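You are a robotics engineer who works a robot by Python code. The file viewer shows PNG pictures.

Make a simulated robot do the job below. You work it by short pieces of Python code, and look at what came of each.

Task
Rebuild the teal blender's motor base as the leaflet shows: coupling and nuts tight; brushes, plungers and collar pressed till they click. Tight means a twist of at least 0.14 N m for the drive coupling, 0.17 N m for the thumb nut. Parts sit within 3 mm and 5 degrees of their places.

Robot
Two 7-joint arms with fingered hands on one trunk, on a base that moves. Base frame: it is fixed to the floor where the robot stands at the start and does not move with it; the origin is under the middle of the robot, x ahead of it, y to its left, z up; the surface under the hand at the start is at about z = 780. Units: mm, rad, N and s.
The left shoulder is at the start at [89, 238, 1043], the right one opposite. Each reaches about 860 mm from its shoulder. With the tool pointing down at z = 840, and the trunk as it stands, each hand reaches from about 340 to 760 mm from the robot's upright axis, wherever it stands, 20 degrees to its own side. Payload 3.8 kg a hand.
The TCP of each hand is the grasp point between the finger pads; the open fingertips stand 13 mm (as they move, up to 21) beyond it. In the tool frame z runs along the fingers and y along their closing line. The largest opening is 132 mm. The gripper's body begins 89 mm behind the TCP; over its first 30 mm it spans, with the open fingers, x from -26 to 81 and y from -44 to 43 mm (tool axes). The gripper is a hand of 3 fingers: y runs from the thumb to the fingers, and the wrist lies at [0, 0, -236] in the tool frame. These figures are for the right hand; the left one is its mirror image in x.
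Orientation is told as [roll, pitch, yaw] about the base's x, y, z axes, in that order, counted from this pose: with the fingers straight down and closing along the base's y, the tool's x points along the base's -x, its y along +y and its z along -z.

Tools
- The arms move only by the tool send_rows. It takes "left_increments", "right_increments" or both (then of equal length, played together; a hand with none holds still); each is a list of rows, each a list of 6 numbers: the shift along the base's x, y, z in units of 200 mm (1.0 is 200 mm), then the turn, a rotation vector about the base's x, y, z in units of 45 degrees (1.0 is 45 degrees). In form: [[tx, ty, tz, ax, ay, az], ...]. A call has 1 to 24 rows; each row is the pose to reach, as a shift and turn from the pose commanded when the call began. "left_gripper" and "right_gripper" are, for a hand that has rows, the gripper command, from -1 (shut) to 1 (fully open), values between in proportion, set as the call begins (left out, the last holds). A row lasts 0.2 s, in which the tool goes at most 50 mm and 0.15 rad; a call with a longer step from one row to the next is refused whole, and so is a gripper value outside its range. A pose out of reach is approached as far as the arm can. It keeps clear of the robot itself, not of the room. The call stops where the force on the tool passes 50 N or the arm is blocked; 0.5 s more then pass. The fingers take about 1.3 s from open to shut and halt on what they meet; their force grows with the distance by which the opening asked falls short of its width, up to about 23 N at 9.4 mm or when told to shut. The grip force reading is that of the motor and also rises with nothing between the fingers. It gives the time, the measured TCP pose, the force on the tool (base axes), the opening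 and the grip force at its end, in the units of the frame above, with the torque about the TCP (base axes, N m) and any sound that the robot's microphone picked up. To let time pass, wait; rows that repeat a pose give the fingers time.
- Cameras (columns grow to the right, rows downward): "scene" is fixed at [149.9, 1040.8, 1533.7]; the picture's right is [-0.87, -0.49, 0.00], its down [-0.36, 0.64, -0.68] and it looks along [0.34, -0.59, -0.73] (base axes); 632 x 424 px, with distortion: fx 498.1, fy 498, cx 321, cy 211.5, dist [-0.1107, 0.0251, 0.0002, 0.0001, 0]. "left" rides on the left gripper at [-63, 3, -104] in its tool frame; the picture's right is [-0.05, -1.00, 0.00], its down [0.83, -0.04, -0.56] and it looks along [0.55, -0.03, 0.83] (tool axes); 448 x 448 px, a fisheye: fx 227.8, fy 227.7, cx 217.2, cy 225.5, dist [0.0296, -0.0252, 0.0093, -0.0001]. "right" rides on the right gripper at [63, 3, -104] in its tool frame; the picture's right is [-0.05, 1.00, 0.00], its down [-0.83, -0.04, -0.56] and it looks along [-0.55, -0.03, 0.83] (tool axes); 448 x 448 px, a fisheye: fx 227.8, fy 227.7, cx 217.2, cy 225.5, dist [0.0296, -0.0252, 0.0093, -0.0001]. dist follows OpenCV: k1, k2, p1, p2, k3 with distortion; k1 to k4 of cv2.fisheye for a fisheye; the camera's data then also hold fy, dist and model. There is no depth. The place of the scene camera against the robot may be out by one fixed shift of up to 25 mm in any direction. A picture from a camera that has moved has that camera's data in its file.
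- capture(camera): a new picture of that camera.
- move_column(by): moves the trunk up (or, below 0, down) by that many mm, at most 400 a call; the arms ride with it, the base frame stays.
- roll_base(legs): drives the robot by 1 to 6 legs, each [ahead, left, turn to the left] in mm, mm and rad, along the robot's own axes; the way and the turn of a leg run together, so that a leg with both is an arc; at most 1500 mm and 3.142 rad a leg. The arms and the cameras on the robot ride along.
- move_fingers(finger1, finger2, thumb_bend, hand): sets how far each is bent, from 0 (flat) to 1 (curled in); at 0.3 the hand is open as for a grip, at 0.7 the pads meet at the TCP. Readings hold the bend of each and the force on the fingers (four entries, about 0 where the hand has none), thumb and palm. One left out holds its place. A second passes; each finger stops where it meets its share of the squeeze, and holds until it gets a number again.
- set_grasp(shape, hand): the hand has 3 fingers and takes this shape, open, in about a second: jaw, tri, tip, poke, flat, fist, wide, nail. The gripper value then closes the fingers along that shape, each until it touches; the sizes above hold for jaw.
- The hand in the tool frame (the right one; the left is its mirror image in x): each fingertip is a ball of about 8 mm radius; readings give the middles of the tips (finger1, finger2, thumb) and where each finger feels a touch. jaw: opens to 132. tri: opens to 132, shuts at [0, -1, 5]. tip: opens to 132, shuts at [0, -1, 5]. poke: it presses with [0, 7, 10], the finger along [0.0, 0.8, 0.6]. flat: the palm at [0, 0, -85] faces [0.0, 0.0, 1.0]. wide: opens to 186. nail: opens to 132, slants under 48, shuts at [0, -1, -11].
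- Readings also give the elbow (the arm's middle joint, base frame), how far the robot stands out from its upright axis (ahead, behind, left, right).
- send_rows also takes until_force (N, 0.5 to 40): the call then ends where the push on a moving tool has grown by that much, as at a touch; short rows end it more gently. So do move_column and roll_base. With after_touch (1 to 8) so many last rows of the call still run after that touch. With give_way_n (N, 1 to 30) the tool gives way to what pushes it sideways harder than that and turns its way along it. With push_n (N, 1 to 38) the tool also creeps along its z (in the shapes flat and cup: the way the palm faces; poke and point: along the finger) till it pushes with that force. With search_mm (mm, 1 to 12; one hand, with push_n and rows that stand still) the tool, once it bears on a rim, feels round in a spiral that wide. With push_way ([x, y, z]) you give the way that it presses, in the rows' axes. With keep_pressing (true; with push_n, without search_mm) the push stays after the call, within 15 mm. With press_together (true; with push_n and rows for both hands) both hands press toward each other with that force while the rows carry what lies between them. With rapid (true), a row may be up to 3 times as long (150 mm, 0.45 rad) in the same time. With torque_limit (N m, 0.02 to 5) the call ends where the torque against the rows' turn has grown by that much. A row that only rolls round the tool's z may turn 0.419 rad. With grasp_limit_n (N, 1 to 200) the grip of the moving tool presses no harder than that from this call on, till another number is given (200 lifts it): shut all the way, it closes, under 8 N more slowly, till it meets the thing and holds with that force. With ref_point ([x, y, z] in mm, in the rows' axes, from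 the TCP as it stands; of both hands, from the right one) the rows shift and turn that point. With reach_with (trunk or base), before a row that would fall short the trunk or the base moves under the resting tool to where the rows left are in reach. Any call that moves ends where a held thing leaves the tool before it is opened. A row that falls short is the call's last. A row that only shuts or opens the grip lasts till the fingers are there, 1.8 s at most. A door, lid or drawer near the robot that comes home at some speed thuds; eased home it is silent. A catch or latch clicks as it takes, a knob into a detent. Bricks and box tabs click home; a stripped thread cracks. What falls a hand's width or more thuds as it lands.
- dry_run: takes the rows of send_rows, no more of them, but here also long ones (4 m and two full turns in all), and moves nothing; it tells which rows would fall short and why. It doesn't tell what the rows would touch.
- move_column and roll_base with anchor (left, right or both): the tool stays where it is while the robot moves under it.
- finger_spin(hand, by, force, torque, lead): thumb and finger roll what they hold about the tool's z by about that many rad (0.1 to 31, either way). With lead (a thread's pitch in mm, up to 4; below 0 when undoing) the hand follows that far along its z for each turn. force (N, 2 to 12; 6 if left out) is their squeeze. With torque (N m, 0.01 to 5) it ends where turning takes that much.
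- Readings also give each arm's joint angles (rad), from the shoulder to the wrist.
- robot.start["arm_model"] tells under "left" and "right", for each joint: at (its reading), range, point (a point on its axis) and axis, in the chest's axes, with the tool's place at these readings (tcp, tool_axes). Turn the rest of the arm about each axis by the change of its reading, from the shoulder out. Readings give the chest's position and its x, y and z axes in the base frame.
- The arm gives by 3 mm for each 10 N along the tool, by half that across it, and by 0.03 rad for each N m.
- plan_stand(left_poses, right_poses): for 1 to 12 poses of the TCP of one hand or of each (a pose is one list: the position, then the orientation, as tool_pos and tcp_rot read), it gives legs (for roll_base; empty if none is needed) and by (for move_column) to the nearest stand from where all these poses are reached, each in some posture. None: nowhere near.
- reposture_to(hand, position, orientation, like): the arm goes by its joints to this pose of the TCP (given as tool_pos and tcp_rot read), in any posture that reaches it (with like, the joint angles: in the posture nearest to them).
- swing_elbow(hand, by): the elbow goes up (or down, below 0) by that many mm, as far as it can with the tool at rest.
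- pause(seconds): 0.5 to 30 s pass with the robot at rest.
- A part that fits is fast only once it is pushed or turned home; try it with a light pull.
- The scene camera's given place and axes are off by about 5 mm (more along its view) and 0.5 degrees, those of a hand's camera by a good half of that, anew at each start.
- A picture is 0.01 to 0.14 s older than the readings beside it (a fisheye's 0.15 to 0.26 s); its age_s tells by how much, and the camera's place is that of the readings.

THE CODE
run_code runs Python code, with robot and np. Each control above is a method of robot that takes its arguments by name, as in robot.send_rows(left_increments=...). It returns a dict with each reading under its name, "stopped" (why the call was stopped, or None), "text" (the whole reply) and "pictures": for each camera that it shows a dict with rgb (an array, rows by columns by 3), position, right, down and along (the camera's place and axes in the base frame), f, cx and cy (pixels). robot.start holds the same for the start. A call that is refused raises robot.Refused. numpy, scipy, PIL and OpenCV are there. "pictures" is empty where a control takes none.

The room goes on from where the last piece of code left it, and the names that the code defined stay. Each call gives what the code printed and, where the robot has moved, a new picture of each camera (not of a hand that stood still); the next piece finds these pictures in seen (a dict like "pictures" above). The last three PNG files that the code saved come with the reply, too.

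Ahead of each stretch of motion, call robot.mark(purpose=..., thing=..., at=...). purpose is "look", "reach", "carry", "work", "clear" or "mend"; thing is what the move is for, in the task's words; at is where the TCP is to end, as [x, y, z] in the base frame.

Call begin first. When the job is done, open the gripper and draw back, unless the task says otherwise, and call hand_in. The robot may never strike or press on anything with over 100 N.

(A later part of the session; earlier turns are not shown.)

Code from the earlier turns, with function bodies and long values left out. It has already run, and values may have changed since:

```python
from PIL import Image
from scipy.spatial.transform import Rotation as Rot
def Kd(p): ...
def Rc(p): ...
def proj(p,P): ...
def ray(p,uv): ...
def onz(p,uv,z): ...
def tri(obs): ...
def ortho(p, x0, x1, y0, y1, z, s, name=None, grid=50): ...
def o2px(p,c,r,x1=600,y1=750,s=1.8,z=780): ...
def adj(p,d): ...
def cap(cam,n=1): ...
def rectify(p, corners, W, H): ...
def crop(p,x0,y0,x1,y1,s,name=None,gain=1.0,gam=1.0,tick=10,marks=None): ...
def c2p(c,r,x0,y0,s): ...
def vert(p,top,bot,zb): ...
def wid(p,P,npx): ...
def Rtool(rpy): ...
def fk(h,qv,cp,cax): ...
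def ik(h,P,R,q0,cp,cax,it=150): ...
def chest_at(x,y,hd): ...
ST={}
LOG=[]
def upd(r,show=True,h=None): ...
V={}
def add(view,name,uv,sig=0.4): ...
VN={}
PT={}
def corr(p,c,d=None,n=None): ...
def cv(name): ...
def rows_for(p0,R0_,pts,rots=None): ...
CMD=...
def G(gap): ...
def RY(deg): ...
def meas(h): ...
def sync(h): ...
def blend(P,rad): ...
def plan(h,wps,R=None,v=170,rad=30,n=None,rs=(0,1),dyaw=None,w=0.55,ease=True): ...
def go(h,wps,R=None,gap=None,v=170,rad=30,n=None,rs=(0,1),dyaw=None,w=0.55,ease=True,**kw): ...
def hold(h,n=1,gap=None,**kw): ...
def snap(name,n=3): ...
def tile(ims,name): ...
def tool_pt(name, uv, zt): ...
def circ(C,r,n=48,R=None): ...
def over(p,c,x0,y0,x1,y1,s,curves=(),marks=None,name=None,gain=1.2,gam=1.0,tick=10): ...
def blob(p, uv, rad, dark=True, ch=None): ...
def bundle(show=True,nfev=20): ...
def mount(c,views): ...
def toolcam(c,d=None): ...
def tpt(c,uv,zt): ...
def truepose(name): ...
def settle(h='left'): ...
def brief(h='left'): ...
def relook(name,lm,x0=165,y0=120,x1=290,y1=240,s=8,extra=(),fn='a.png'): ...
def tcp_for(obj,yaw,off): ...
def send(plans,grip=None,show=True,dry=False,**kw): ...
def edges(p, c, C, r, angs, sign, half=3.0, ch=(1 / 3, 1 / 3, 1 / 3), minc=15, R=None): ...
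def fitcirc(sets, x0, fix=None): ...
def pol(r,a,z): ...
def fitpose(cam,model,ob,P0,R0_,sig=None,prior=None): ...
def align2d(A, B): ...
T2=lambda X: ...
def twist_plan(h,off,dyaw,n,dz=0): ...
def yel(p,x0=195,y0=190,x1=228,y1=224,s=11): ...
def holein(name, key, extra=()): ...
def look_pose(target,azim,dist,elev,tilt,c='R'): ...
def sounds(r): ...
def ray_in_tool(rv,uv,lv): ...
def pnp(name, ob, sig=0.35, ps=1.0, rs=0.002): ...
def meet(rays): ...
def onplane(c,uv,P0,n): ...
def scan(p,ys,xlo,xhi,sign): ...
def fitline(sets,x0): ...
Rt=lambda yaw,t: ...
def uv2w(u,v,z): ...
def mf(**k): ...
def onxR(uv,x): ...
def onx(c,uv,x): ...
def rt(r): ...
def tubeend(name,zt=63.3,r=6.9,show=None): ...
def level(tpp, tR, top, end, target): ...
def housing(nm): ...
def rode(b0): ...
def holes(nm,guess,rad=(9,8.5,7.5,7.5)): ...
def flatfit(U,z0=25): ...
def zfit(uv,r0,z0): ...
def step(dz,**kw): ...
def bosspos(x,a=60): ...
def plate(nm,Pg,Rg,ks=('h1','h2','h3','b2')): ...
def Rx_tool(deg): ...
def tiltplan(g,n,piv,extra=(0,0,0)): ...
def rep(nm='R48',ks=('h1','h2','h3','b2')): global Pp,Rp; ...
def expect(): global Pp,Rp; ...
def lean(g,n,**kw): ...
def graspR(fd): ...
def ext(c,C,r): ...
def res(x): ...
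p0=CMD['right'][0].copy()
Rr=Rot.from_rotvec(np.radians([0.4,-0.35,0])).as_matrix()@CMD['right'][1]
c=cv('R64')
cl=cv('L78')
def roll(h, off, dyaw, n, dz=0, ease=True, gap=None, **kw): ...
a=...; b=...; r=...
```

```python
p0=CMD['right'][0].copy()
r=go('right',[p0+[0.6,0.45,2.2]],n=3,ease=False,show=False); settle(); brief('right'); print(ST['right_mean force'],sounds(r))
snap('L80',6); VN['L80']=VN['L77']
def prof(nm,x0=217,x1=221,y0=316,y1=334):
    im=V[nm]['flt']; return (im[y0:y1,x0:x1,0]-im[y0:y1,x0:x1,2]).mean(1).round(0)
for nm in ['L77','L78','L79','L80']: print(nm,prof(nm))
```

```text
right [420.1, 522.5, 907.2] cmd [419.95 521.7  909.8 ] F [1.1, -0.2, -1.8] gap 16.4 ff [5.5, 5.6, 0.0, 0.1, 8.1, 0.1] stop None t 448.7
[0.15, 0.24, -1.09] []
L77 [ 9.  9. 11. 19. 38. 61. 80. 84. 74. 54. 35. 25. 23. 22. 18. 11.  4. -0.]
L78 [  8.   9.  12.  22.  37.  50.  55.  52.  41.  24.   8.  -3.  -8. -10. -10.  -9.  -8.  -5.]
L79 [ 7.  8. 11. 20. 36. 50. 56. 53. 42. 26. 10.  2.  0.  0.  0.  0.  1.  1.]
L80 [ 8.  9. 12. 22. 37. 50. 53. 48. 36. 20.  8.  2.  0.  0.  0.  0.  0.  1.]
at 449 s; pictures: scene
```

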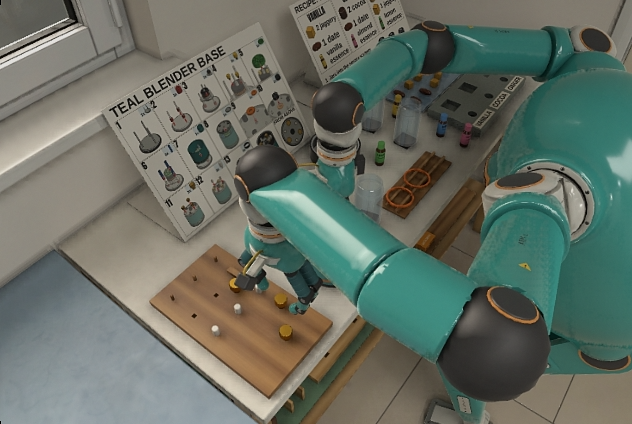

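```python
def spin(h,by,**kw):
    r=robot.finger_spin(hand=h,by=by,**kw); upd(r,False); LOG.append({k:v for k,v in r.items() if k!='pictures'})
    std=('left_','right_','time_s','trunk','robot x','stands','chest')
    print('\n'.join(l for l in r['text'].split('\n') if not l.startswith(std)))
    print(r['time_s'],r[h+'_tool_pos'],r[h+'_tcp_rot'],r[h+'_finger_gap'],r[h+'_wrist_force'],r[h+'_moment'],r[h+'_fingertips'])
    return r
r=spin('right',6.3,force=6,torque=0.08,lead=1.0)
settle(); snap('L81',6); VN['L81']=VN['L77']; snap('R66',4); print(prof('L81'))
a=crop(V['L80'],170,295,270,370,7,gain=1.5); b=crop(V['L81'],170,295,270,370,7,gain=1.5); Image.fromarray(np.hstack([a,b])).save('a.png')
crop(V['R66'],150,155,290,265,7,gain=2,name='b.png');
```

```text
fingers rolled: 6.301
strokes: 3
475.9 [421.6, 521.1, 904.7] [-0.002, -0.003, -2.348] 26.0 [-1.1, 0.2, 0.6] [-0.02, -0.01, 0.01] [[12.1, 22.6, 6.0], [-13.0, 22.0, 6.1], [0.6, -22.0, 3.0]]
[ 7.  8. 12. 21. 35. 47. 51. 44. 29. 13.  3.  0. -0. -0.  0.  0.  1.  1.]
at 476 s; pictures: scene, right, a.png, b.png
```

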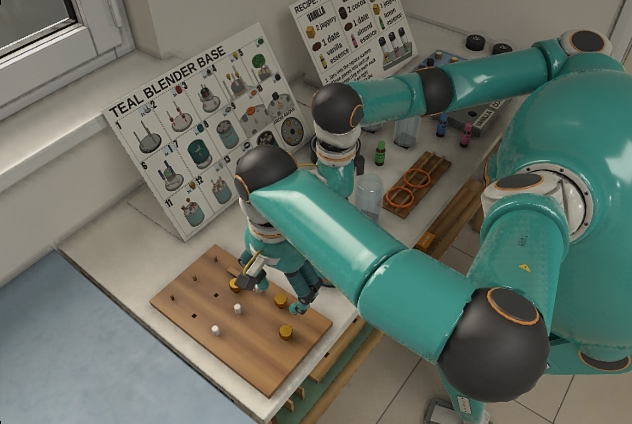

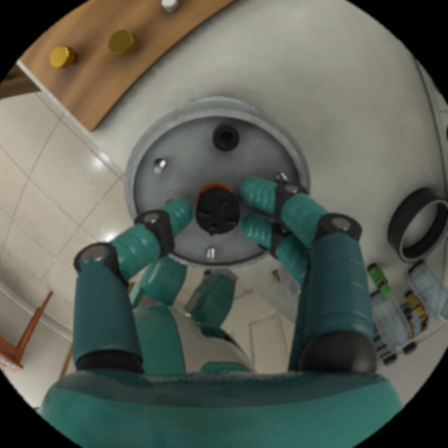

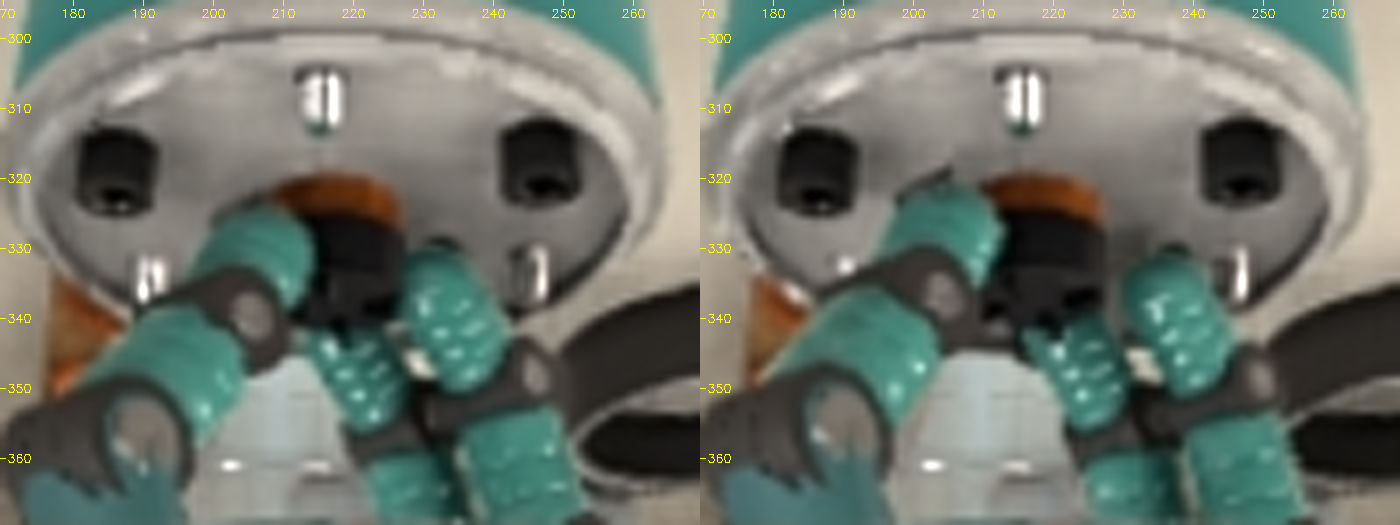

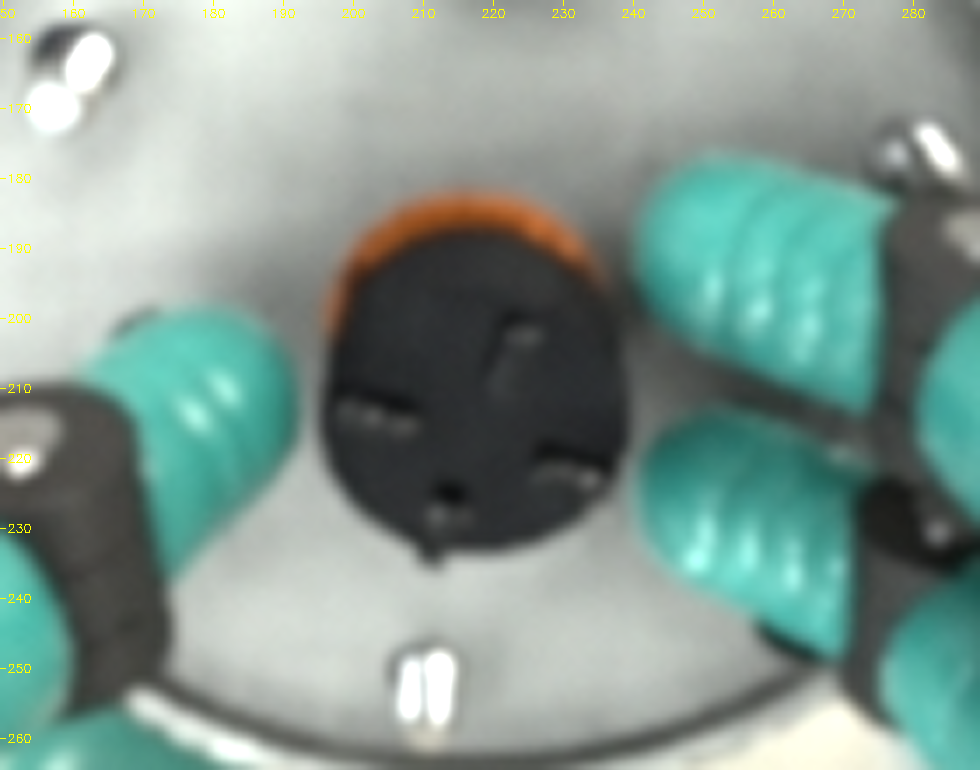

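```python
print(ST['right_joint angles'],ST['right_elbow'],ST["right joints allow a turn about the tool's z of"],ST['chest position'])
sync('right'); print(CMD['right'][0])
p=V['R66']; c=cv('R66')
ob={'Bt':blob(p,[157.3,169.5],5,False)[0],'b1':blob(p,proj(c,PT['b1'][None])[0]+[-1,-2],6.5,True)[0]}
print(ob,proj(c,np.array([PT[k] for k in ['Bt','b1','Ct','At','nut2','nut3','tc2']])))
over(p,c,40,20,320,280,4,marks=np.array([PT[k] for k in ['At','Bt','Ct','ntop','b1','b2','b3','nut2','nut3','tc2']]),gain=1.5,name='a.png');
print(np.round(ST['left_tool_pos'],1))
```

```text
[2.065, -0.244, -0.696, 0.993, 1.042, -2.011, 2.269] [373.1, 246.3, 1031.5] [0.698, -5.236] [91.5, 265.5, 1054.8]
[421.6 521.1 904.7]
{'Bt': array([156.97, 169.83]), 'b1': array([226.36, 135.43])} [[155.9  173.86]
 [224.2  141.94]
 [209.78 260.87]
 [281.36 185.45]
 [118.76  44.44]
 [ 58.    58.93]
 [ 89.48 134.14]]
[410.8 706.5 930.7]
at 476 s; pictures: a.png
```

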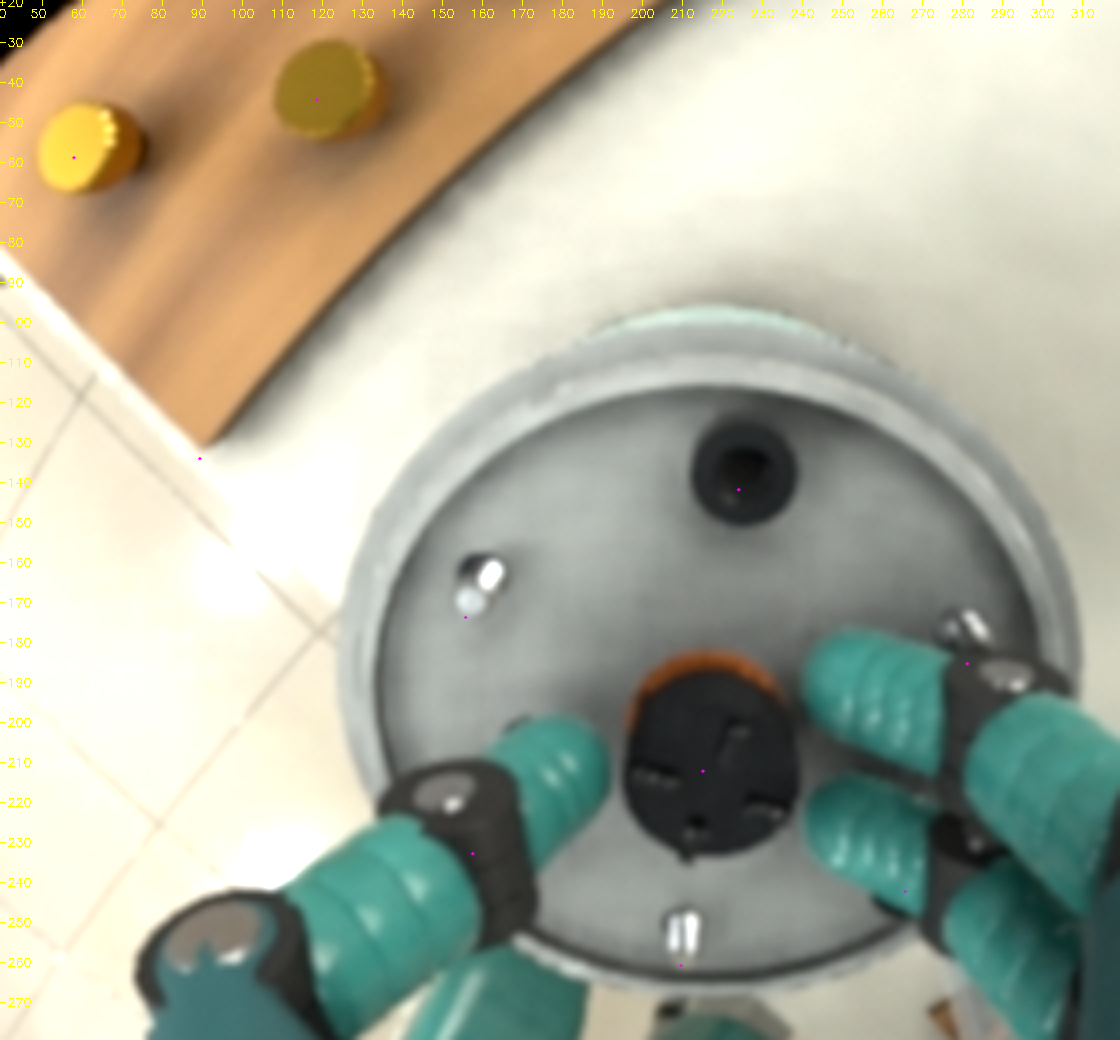

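```python
ob={'Bt':[157.0,169.8],'b1':[225.8,137.3],'Ct':[210.3,258.0],'nut2':[120.2,41.8],'nut3':[58.8,56.8],'tc2':[90.5,131.5]}
tp,tR=pnp('R66',ob,sig=0.5,ps=4); print(tp,tR.T@(PT['ntop']-tp))
OFF=(0.0,0.6)
def stroke(h,off,back,fwd,gap_open,lim,tq,dz=0,corr=None,**kw):
    # open + wind back, then shut + turn clockwise
    out=[]
    if back:
        n=int(np.ceil(np.radians(abs(back))/0.41/0.85)); r=roll2(h,off,back,n,gap=gap_open); out.append(r)
        if r['stopped']: print('back stopped',r['stopped']); return r
    n=int(np.ceil(np.radians(abs(fwd))/0.41/0.85))
    r=roll2(h,off,-fwd,n,gap=0,dz=dz,grasp_limit_n=lim,torque_limit=tq,**kw)
    t=np.array(r[h+'_fingertips']); print(f"t {r['time_s']} done {r['done']:.0f} p {r[h+'_tool_pos']} F {r[h+'_wrist_force']} M {r[h+'_moment']} ff {r[h+'_finger forces']} tips {t.tolist()} j {r[h+'_joint angles'][5:]} stop {r['stopped']} {sounds(r)}")
    return r
def roll2(h,off,dyaw,n,dz=0,gap=None,lead_rows=1,**kw):
    p0,Ra=CMD[h]; ref=Ra@np.array([off[0],off[1],0]); t=np.arange(1,n+1)/n; a=0.15
    u=np.where(t<a,t*t/(2*a),np.where(t>1-a,(1-a)-(1-t)**2/(2*a),t-a/2))/(1-a)
    if gap is not None: u=np.r_[np.zeros(lead_rows),u]
    A={h+'_increments':[[0,0,dz*x/200,0,0,dyaw*x/45] for x in u]}
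    if gap is not None: A[h+'_gripper']=G(gap)
    j0=ST[h+'_joint angles'][6]; y0=meas(h)[1]
    r=robot.send_rows(**A,ref_point=ref.tolist(),**kw); upd(r,False); LOG.append({k:v for k,v in r.items() if k!='pictures'})
    done=dyaw
    if r['stopped']:
        m=np.degrees(Rot.from_matrix(meas(h)[1]@y0.T).as_rotvec()[2]); done=m if m*np.sign(dyaw)>-15 else m+360*np.sign(dyaw)
    Rz=Rot.from_euler('z',done,degrees=True).as_matrix()
    CMD[h]=[p0+ref-Rz@ref+[0,0,dz*done/dyaw],Rz@Ra]
    if 'push_n' in kw: CMD[h][0][2]=meas(h)[0][2]
    r['done']=done
    return r
try:
    r=stroke('right',OFF,280,295,None,8,0.08,dz=-0.7)
except robot.Refused as e: print('refused',e)
settle(); print(ST['right_mean force'],ST['right_joint angles'],ST['right_elbow']); snap('L82',6); VN['L82']=VN['L77']; snap('R67',4); print(prof('L82'))
a=crop(V['L81'],170,295,270,370,7,gain=1.5); b=crop(V['L82'],170,295,270,370,7,gain=1.5); Image.fromarray(np.hstack([a,b])).save('a.png')
```

```text
R66 pnp [-2.08 -1.02  0.65] [0.03 0.04 0.03] [ 0.  -0.2 -0.1  0.2  0.4 -0.1 -0.3  0.2  0.2 -0.3 -0.4  0.3]
[420.56 521.41 907.33] [-0.32  0.62  7.18]
t 484.7 done -295 p [421.5, 521.0, 904.9] F [-1.1, -1.6, -0.1] M [0.02, 0.02, 0.02] ff [4.3, 3.4, 0.0, 0.0, 6.2, 0.0] tips [[12.4, 15.1, 4.3], [-11.7, 14.6, 5.5], [0.0, -18.3, 3.9]] j [-1.791, 2.606] stop None []
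[-0.91, -0.66, 0.08] [2.217, -0.11, -1.025, 1.002, 1.452, -1.791, 2.609] [392.6, 230.3, 1082.1]
[  7.   8.  10.  18.  32.  46.  48.  35.  15.  -0.  -7. -11. -13. -14. -14. -11.  -8.  -4.]
at 485 s; pictures: scene, right, a.png
```

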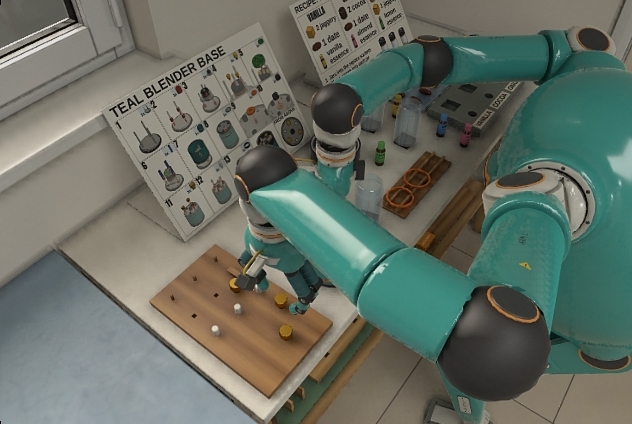

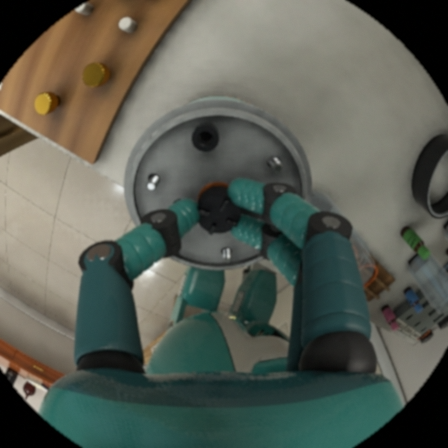

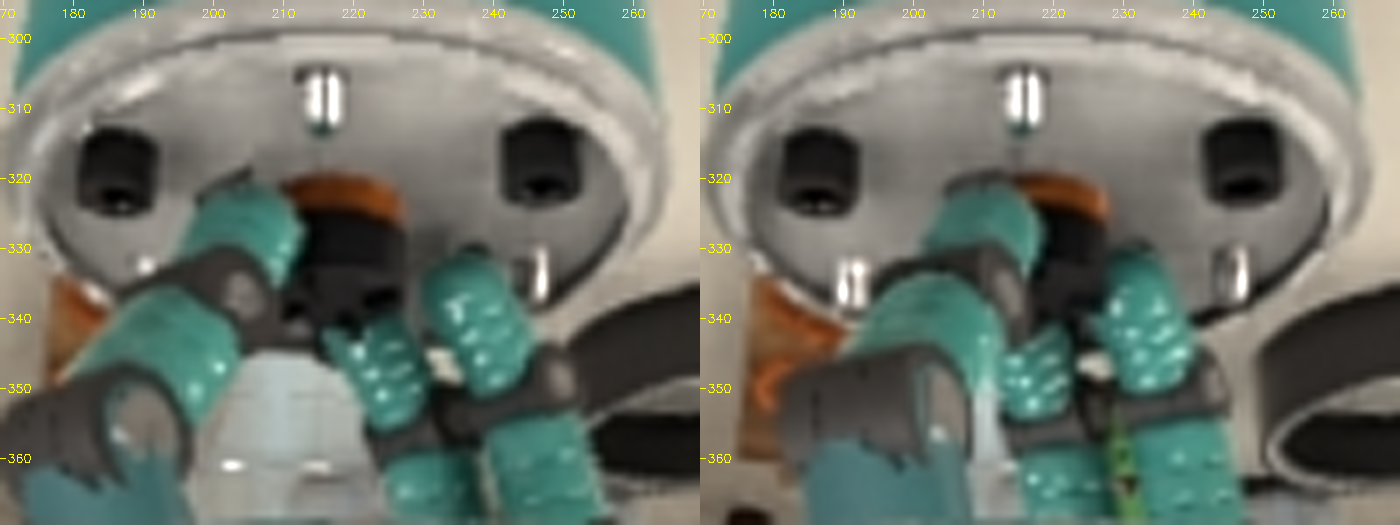

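```python
cl=cv('L82'); tpm,tRm=meas('right'); tips=np.array(ST['right_fingertips'])
T=tips@tRm.T+tpm; print(T)
def sph(C,r,c):
    d=(C-c['position']); d/=np.linalg.norm(d); a=np.cross(d,[0,0,1]); a/=np.linalg.norm(a); b=np.cross(d,a); t=np.linspace(0,2*np.pi,24)
    return C+r*(np.cos(t)[:,None]*a+np.sin(t)[:,None]*b)
over(V['L82'],cl,195,310,245,355,18,curves=[sph(T[0],8,cl),sph(T[1],8,cl),sph(T[2],8,cl),circ([421,520.6,891],11.74,24),circ([421,520.6,894.5],11.74,24)],gain=1.8,name='a.png');
```

```text
[[439.29 513.89 900.18]
 [418.2  502.19 899.15]
 [411.76 536.5  900.74]]
at 485 s; pictures: a.png
```

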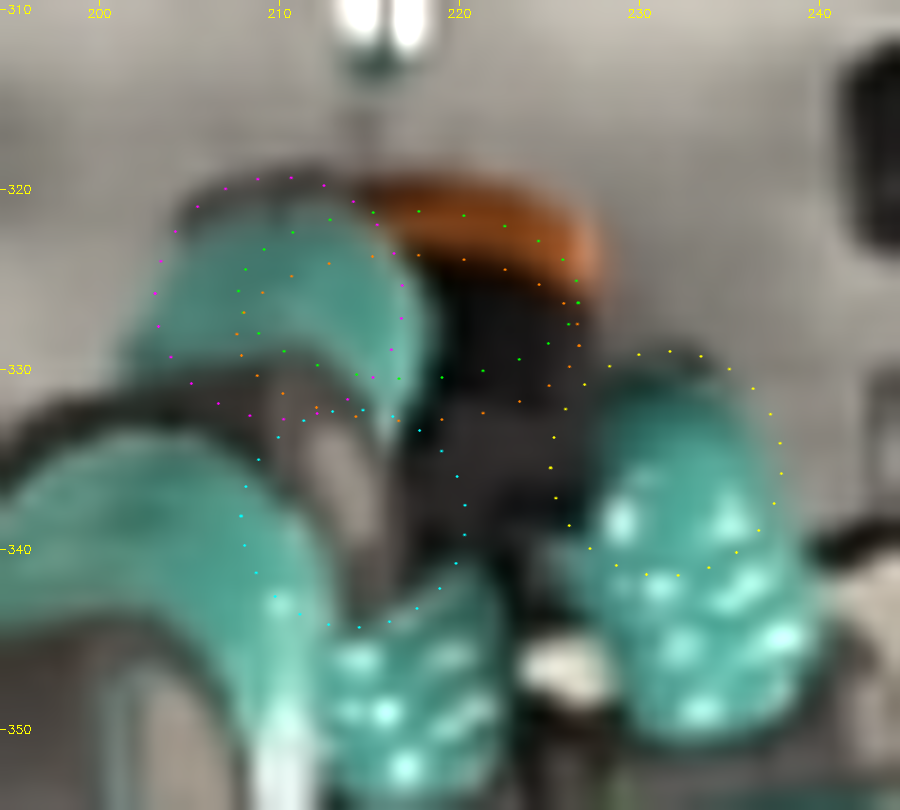

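```python
OFF=(-0.1,0.4)
for i in range(3):
    r=stroke('right',OFF,295,295,26,8,0.08,dz=-0.7)
    if r['stopped']: break
settle(); print(ST['right_mean force']); snap('L83',6); VN['L83']=VN['L77']; snap('R68',4); print(prof('L83'))
a=crop(V['L82'],170,295,270,370,7,gain=1.5); b=crop(V['L83'],170,295,270,370,7,gain=1.5); Image.fromarray(np.hstack([a,b])).save('a.png')
```

```text
t 493.6 done -295 p [419.7, 521.6, 904.9] F [-1.8, 1.1, 0.1] M [0.01, 0.01, 0.06] ff [3.9, 2.9, 0.0, 0.0, 8.4, 0.1] tips [[12.3, 16.1, 4.7], [-12.0, 14.9, 4.8], [0.3, -18.8, 3.9]] j [-1.785, 2.611] stop None []
t 502.7 done -295 p [420.9, 522.2, 903.1] F [-0.5, -0.1, 0.3] M [-0.03, -0.04, 0.05] ff [5.1, 4.1, 0.0, 0.0, 8.2, 0.1] tips [[12.2, 12.7, 5.6], [-12.1, 15.9, 5.0], [-0.2, -17.0, 4.6]] j [-1.785, 2.613] stop None []
t 509.8 done -44 p [421.9, 518.0, 902.3] F [1.2, -3.7, -0.6] M [-0.01, 0.0, -0.02] ff [3.0, 6.5, 0.1, 0.0, 6.4, 0.0] tips [[11.5, 12.1, 4.5], [-12.2, 16.7, 5.6], [-0.5, -17.0, 3.6]] j [-1.737, -1.754] stop stopped in row 5 (right hand): the torque grew by the amount asked; the commanded pose is now the measured one []
[0.42, -2.75, -0.19]
[10. 12. 19. 35. 49. 46. 28. 11.  3.  1.  1.  1.  1.  1.  1.  1.  1.  1.]
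at 510 s; pictures: scene, right, a.png
```

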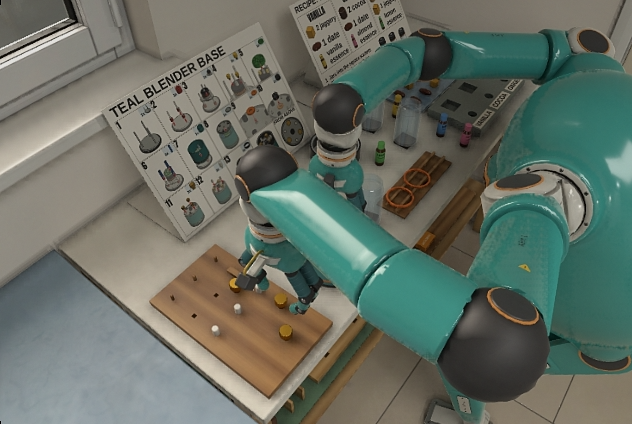

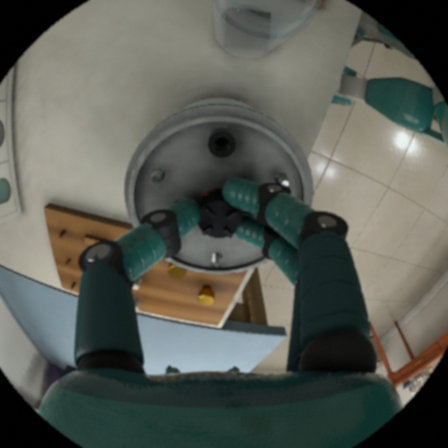

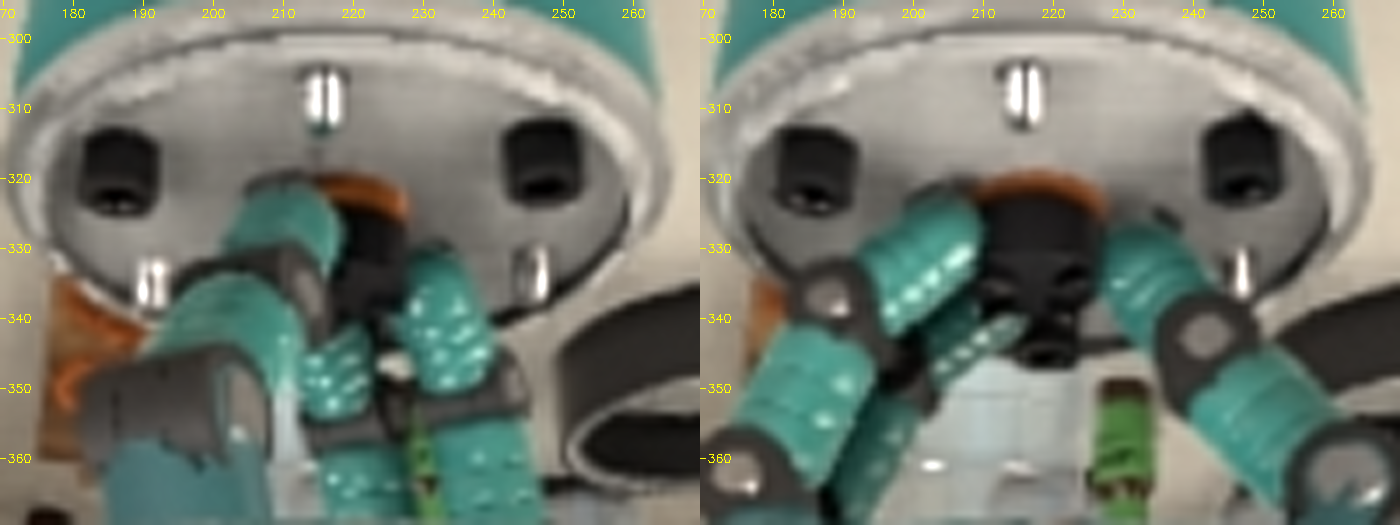

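```python
def centre(h):
    t=np.array(ST[h+'_fingertips'])[:,:2]; A=2*(t[:2]-t[2]); b=(t[:2]**2).sum(1)-(t[2]**2).sum(); c=np.linalg.solve(A,b); return c,np.linalg.norm(t[2]-c)
def rep(r,h):
    print(f"t {r['time_s']} done {r.get('done',0):.0f} p {r[h+'_tool_pos']} F {r[h+'_wrist_force']} M {r[h+'_moment']} ff {r[h+'_finger forces']} ctr {centre(h)[0].round(1)} R {centre(h)[1]:.1f} j {r[h+'_joint angles'][5:]} stop {r['stopped']} {sounds(r)}")
o,_=centre('right'); print(o,ST["right joints allow a turn about the tool's z of"])
r=roll2('right',o,-250,13,dz=-0.6,torque_limit=0.1); rep(r,'right')
settle(); print(ST['right_mean force']); snap('L84',6); VN['L84']=VN['L77']; snap('R69',4); print(prof('L84'))
a=crop(V['L83'],170,295,270,370,7,gain=1.5); b=crop(V['L84'],170,295,270,370,7,gain=1.5); Image.fromarray(np.hstack([a,b])).save('a.png')
```

```text
[-2.94  1.03] [4.712, -1.222]
t 511.7 done -49 p [419.8, 518.7, 902.8] F [0.2, -3.6, -0.3] M [-0.02, -0.01, -0.01] ff [2.0, 5.9, 0.0, 0.1, 8.0, 0.1] ctr [-2.   0.7] R 18.6 j [-1.749, -0.887] stop stopped in row 4 (right hand): the torque grew by the amount asked; the commanded pose is now the measured one []
[-0.09, -3.42, 0.21]
[  6.   7.   9.  13.  13.   7.  -5. -17. -23. -25. -23. -20. -17. -12.  -6.  -1.   1.   1.]
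at 512 s; pictures: scene, right, a.png
```

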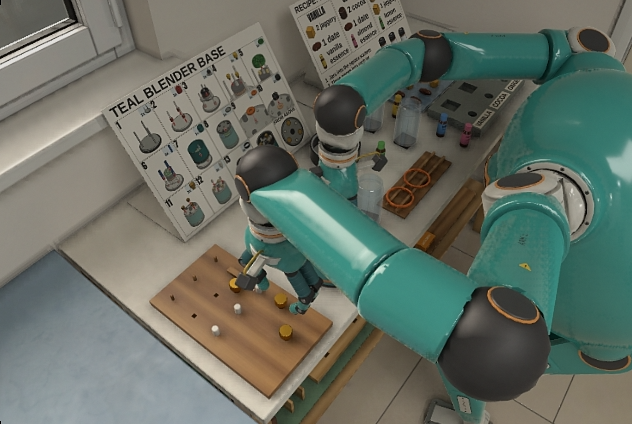

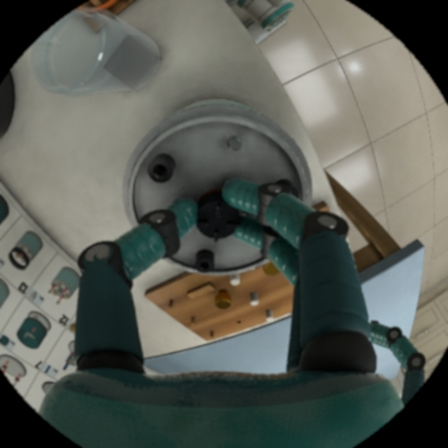

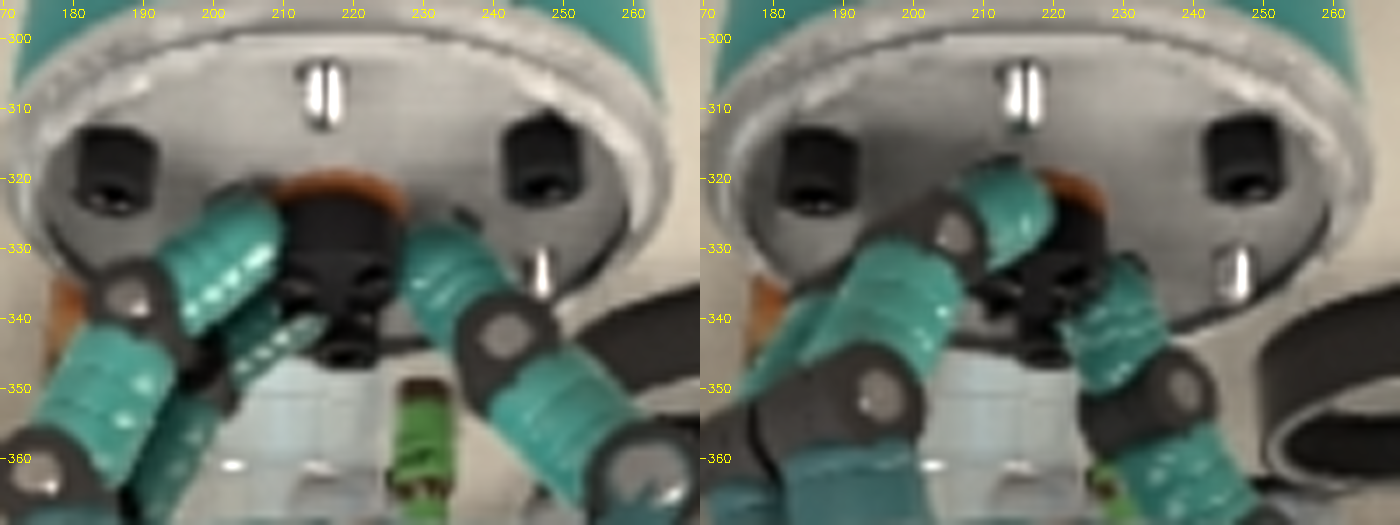

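```python
ims=[crop(V[n],188,178,250,245,7,gain=g) for n,g in [('R67',3.2),('R68',3.2),('R69',4.5)]]
Image.fromarray(np.hstack(ims)).save('a.png')
ims=[crop(V[n],203,312,235,345,14,gain=2.2) for n in ['L82','L83','L84']]
Image.fromarray(np.hstack(ims)).save('b.png')
for l in LOG[-8:]: print(l['time_s'],l['right_moment'],l['right_wrist_force'],l['right_tcp_rot'],l['right_joint angles'])
```

```text
484.7 [0.02, 0.02, 0.02] [-1.1, -1.6, -0.1] [-0.002, -0.007, -2.614] [2.218, -0.11, -1.025, 0.997, 1.452, -1.791, 2.606]
489.8 [0.0, 0.0, -0.01] [0.3, -0.6, 0.7] [-0.006, -0.003, 2.534] [2.271, -0.077, -1.094, 1.019, 1.539, -1.74, -2.525]
493.6 [0.01, 0.01, 0.06] [-1.8, 1.1, 0.1] [-0.01, -0.003, -2.609] [2.208, -0.103, -1.023, 1.016, 1.449, -1.785, 2.611]
497.8 [-0.01, -0.01, -0.02] [-0.1, -0.3, 0.7] [-0.001, -0.005, 2.541] [2.255, -0.082, -1.086, 1.018, 1.525, -1.745, -2.534]
502.7 [-0.03, -0.04, 0.05] [-0.5, -0.1, 0.3] [-0.006, -0.003, -2.615] [2.21, -0.106, -1.026, 1.009, 1.45, -1.785, 2.613]
507.6 [-0.01, 0.01, -0.01] [-0.4, 0.3, 0.2] [0.0, -0.005, 2.538] [2.255, -0.077, -1.101, 1.019, 1.538, -1.733, -2.529]
509.8 [-0.01, 0.0, -0.02] [1.2, -3.7, -0.6] [-0.002, -0.003, 1.766] [2.267, -0.072, -1.103, 1.026, 1.541, -1.737, -1.754]
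511.7 [-0.02, -0.01, -0.01] [0.2, -3.6, -0.3] [-0.002, -0.002, 0.905] [2.248, -0.079, -1.089, 1.035, 1.518, -1.749, -0.887]
at 512 s; pictures: a.png, b.png
```

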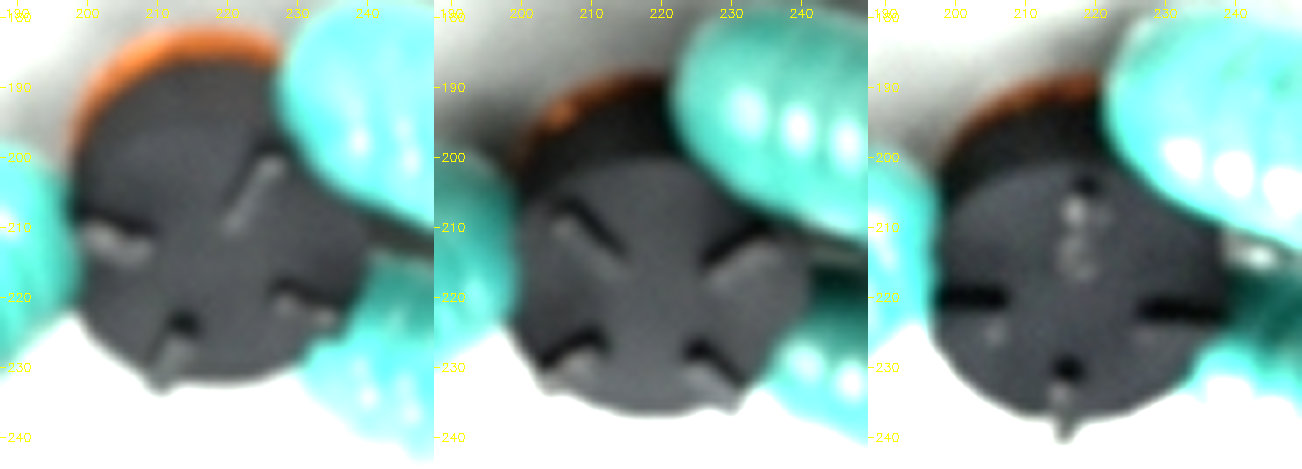

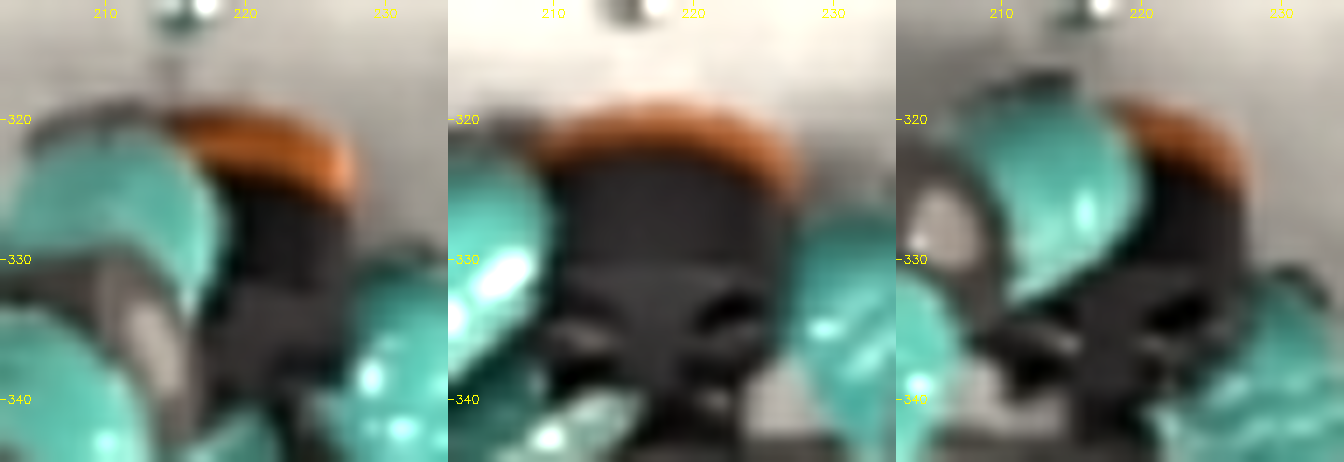

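```python
o,_=centre('right'); F=np.array(ST['right_mean force'])
d=CMD['right'][1]@np.r_[o-np.array([0,1.3]),0]+np.r_[F[:2]*0.15,0]; d[2]=0; print(d)
p0=CMD['right'][0].copy()
r=send({'right':(np.array([p0,p0+d*0.6,p0+d]),np.zeros((3,3)))},{'right':G(25)},show=False)
r=hold('right',3,gap=0,grasp_limit_n=18,show=False); rep(r,'right'); print(r['right_fingertips'],r.get('right_touch'),r.get('right_mean force'))
cl=cv('L83')
for zt,rr in [(888,12.6),(891,12.6),(891,11.74),(902.5,11.74)]: print(zt,rr,ext(cl,np.array([421.2,521.6,zt]),rr))
snap('L85',5); VN['L85']=VN['L77']; snap('R70',4); crop(V['R70'],170,165,270,255,8,gain=3,name='a.png');
```

```text
[1.75 0.7  0.  ]
t 515.3 done 0 p [421.7, 520.5, 902.1] F [1.7, -0.5, 0.0] M [0.01, 0.03, 0.1] ff [7.6, 7.0, 0.0, 0.0, 15.6, 0.0] ctr [0.4 1.1] R 17.8 j [-1.747, -0.902] stop None []
[[12.0, 14.7, 5.4], [-12.1, 13.8, 5.1], [0.1, -16.7, 4.4]] [[8.0, 11.3, 4.8], [-8.7, 9.2, 4.8], [1.8, -10.4, 4.9]] [1.03, -0.25, 0.1]
888 12.6 (np.float64(207.16178940006515), np.float64(227.43186282553057), np.float64(318.62761119129993), np.float64(328.8086462905601))
891 12.6 (np.float64(207.08004703258996), np.float64(227.48605892450863), np.float64(320.70748473992023), np.float64(330.7947363346543))
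891 11.74 (np.float64(207.7759688451614), np.float64(226.78917473335312), np.float64(321.0769356548061), np.float64(330.4742182056374))
902.5 11.74 (np.float64(207.4754795761034), np.float64(226.98044652303696), np.float64(329.2613894904613), np.float64(338.28607696506367))
at 515 s; pictures: scene, a.png
```

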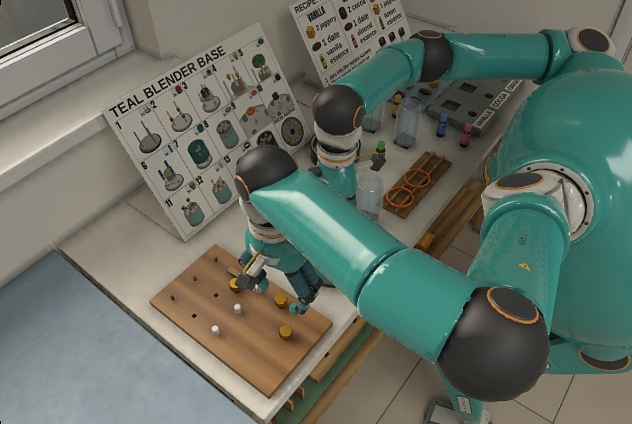

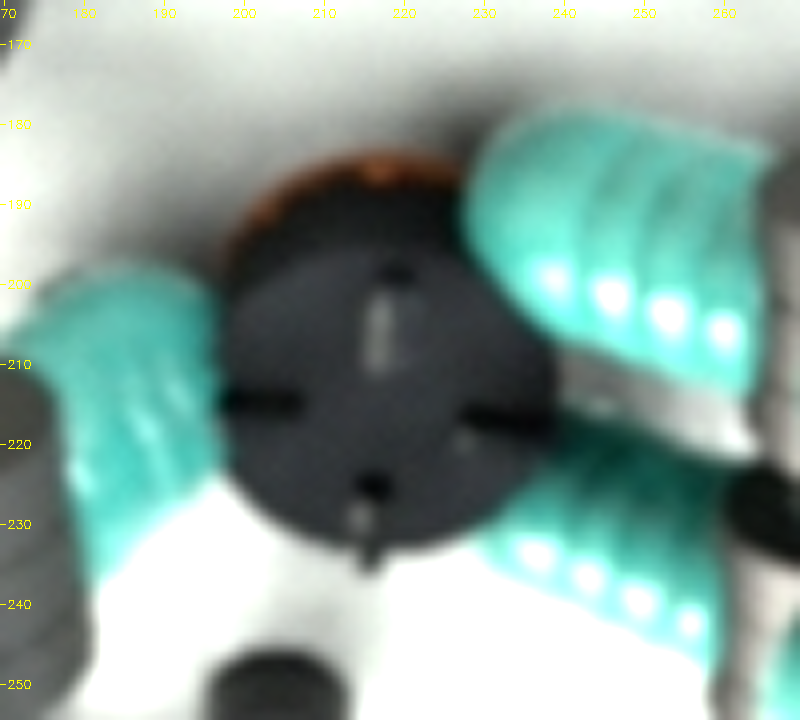

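```python
def mz(h,n=3):
    v=[]
    for i in range(n): r=settle(); v.append(r[h+'_moment'][2])
    return v
m=mz('right',2); print(m,ST['right_mean force'])
m0=max(0,np.mean(m+[0.1])); o,_=centre('right')
r=roll2('right',o,-24,12,dz=-1.2,torque_limit=float(max(0.05,0.21-m0))); rep(r,'right'); print(r['right_tcp_rot'])
print(mz('right',2),ST['right_mean force'],ST['right_fingertips'],ST['right_touch'])
snap('L86',5); VN['L86']=VN['L77']; snap('R71',4)
a=crop(V['L85'],170,295,270,370,7,gain=1.5); b=crop(V['L86'],170,295,270,370,7,gain=1.5); Image.fromarray(np.hstack([a,b])).save('a.png')
a=crop(V['R70'],170,165,270,255,7,gain=3); b=crop(V['R71'],170,165,270,255,7,gain=3); Image.fromarray(np.hstack([a,b])).save('b.png')
```

```text
[0.07, 0.07] [1.35, -0.71, 0.13]
t 519.7 done -24 p [421.0, 519.9, 902.5] F [2.1, -3.1, -0.3] M [0.01, 0.01, 0.12] ff [11.3, 7.5, 0.1, 0.0, 16.2, 0.1] ctr [-0.8  1.1] R 17.8 j [-1.759, -0.487] stop None []
[0.0, 0.001, 0.5]
[0.15, 0.15] [0.86, -2.6, 0.19] [[11.7, 12.3, 4.0], [-11.8, 15.0, 5.6], [0.1, -16.7, 4.4]] [[7.6, 7.9, 4.6], [-6.4, 10.7, 4.6], [-0.8, -11.4, 3.2]]
at 521 s; pictures: scene, right, a.png, b.png
```

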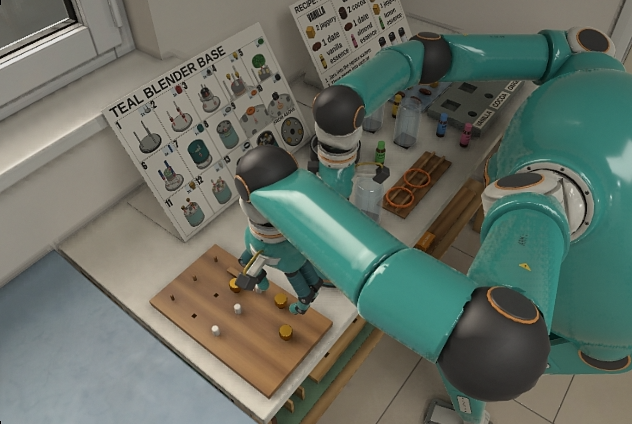

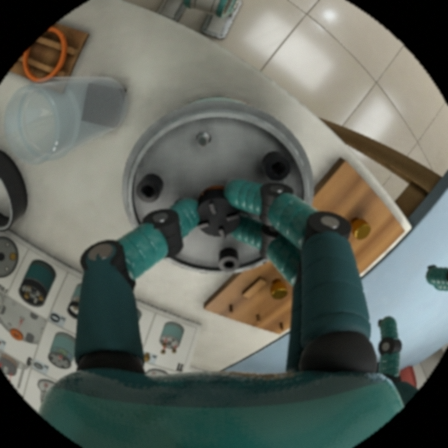

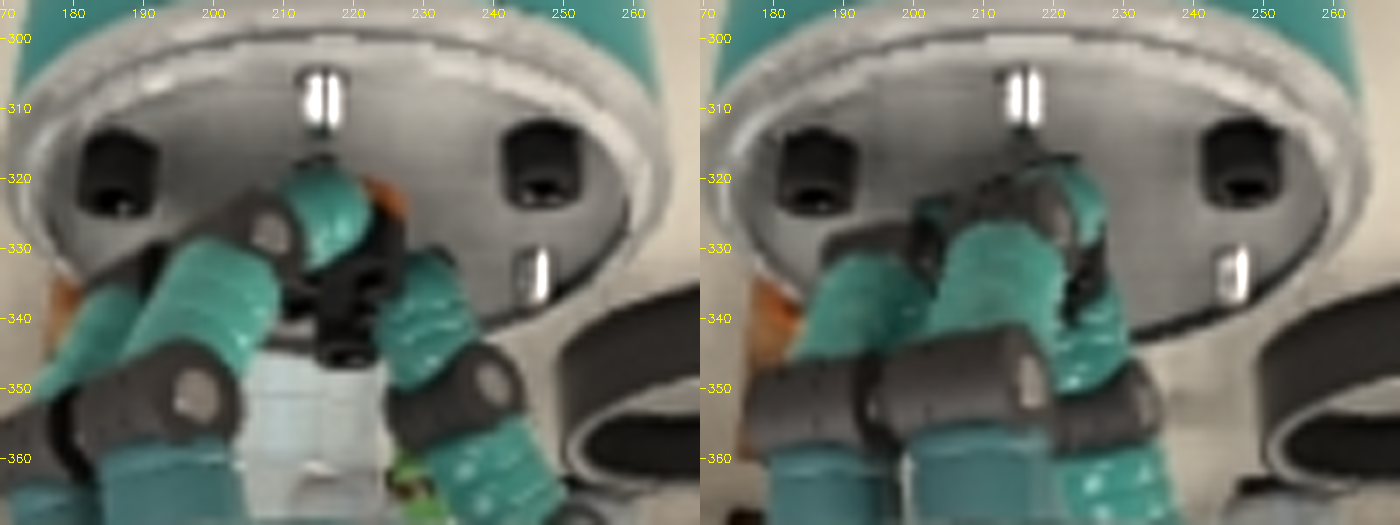

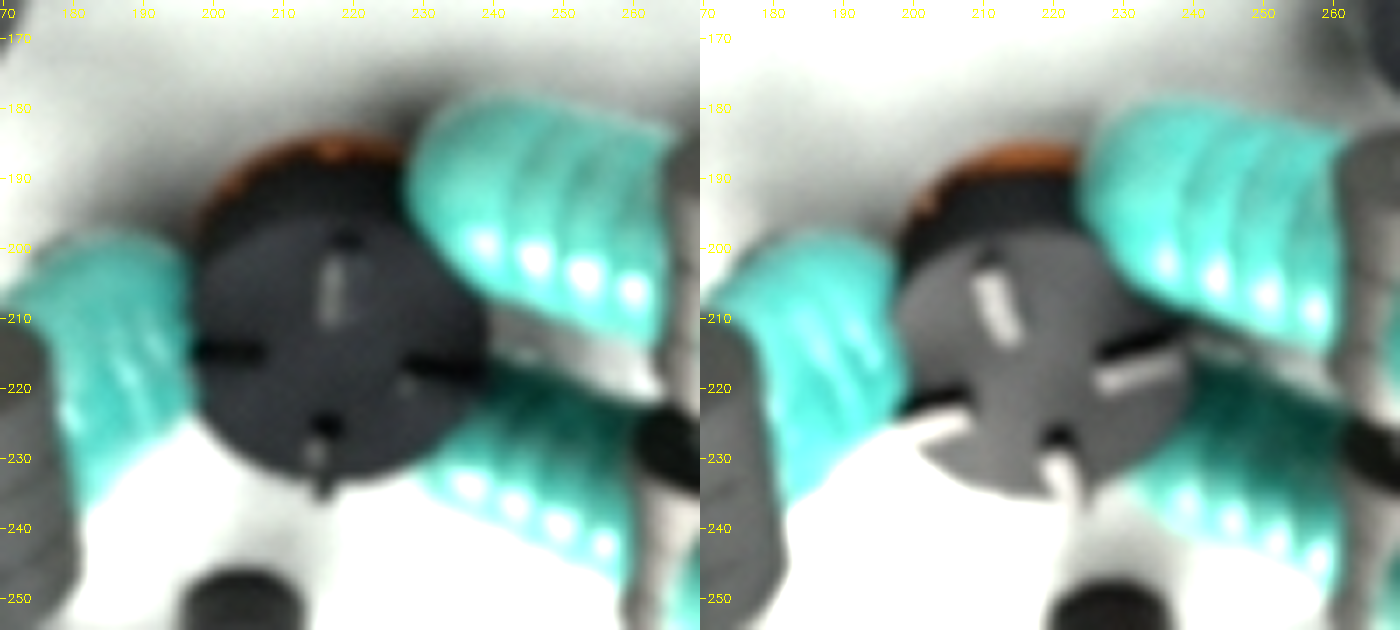

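```python
o,_=centre('right')
r=roll2('right',o,-20,10,gap=0,grasp_limit_n=200,torque_limit=0.12,lead_rows=2); rep(r,'right'); print(r['right_tcp_rot'],r['right_grip_force'])
print(mz('right',3),ST['right_mean force'],ST['right_fingertips'],ST['right_touch'],ST['right_finger forces'])
snap('L87',5); VN['L87']=VN['L77']; snap('R72',4)
a=crop(V['L86'],170,295,270,370,7,gain=1.5); b=crop(V['L87'],170,295,270,370,7,gain=1.5); Image.fromarray(np.hstack([a,b])).save('a.png')
a=crop(V['R71'],170,165,270,255,7,gain=2); b=crop(V['R72'],170,165,270,255,7,gain=2); Image.fromarray(np.hstack([a,b])).save('b.png')
```

```text
t 523.5 done -20 p [421.1, 519.9, 900.9] F [0.4, -0.7, 0.0] M [0.17, 0.03, 0.08] ff [10.1, 9.7, 0.1, 0.0, 18.6, 0.1] ctr [-0.8  2. ] R 15.4 j [-1.754, -0.131] stop None []
[0.003, -0.001, 0.144] 23.0
[0.12, 0.06, 0.07] [0.57, -0.96, -0.24] [[11.8, 10.8, 4.3], [-13.0, 11.4, 3.7], [0.8, -13.3, 2.7]] [[7.4, 9.5, 12.6], [-6.7, 9.4, 12.9], [0.9, -10.6, 3.7]] [10.4, 9.5, 0.0, 0.1, 18.5, 0.0]
at 525 s; pictures: scene, right, a.png, b.png
```

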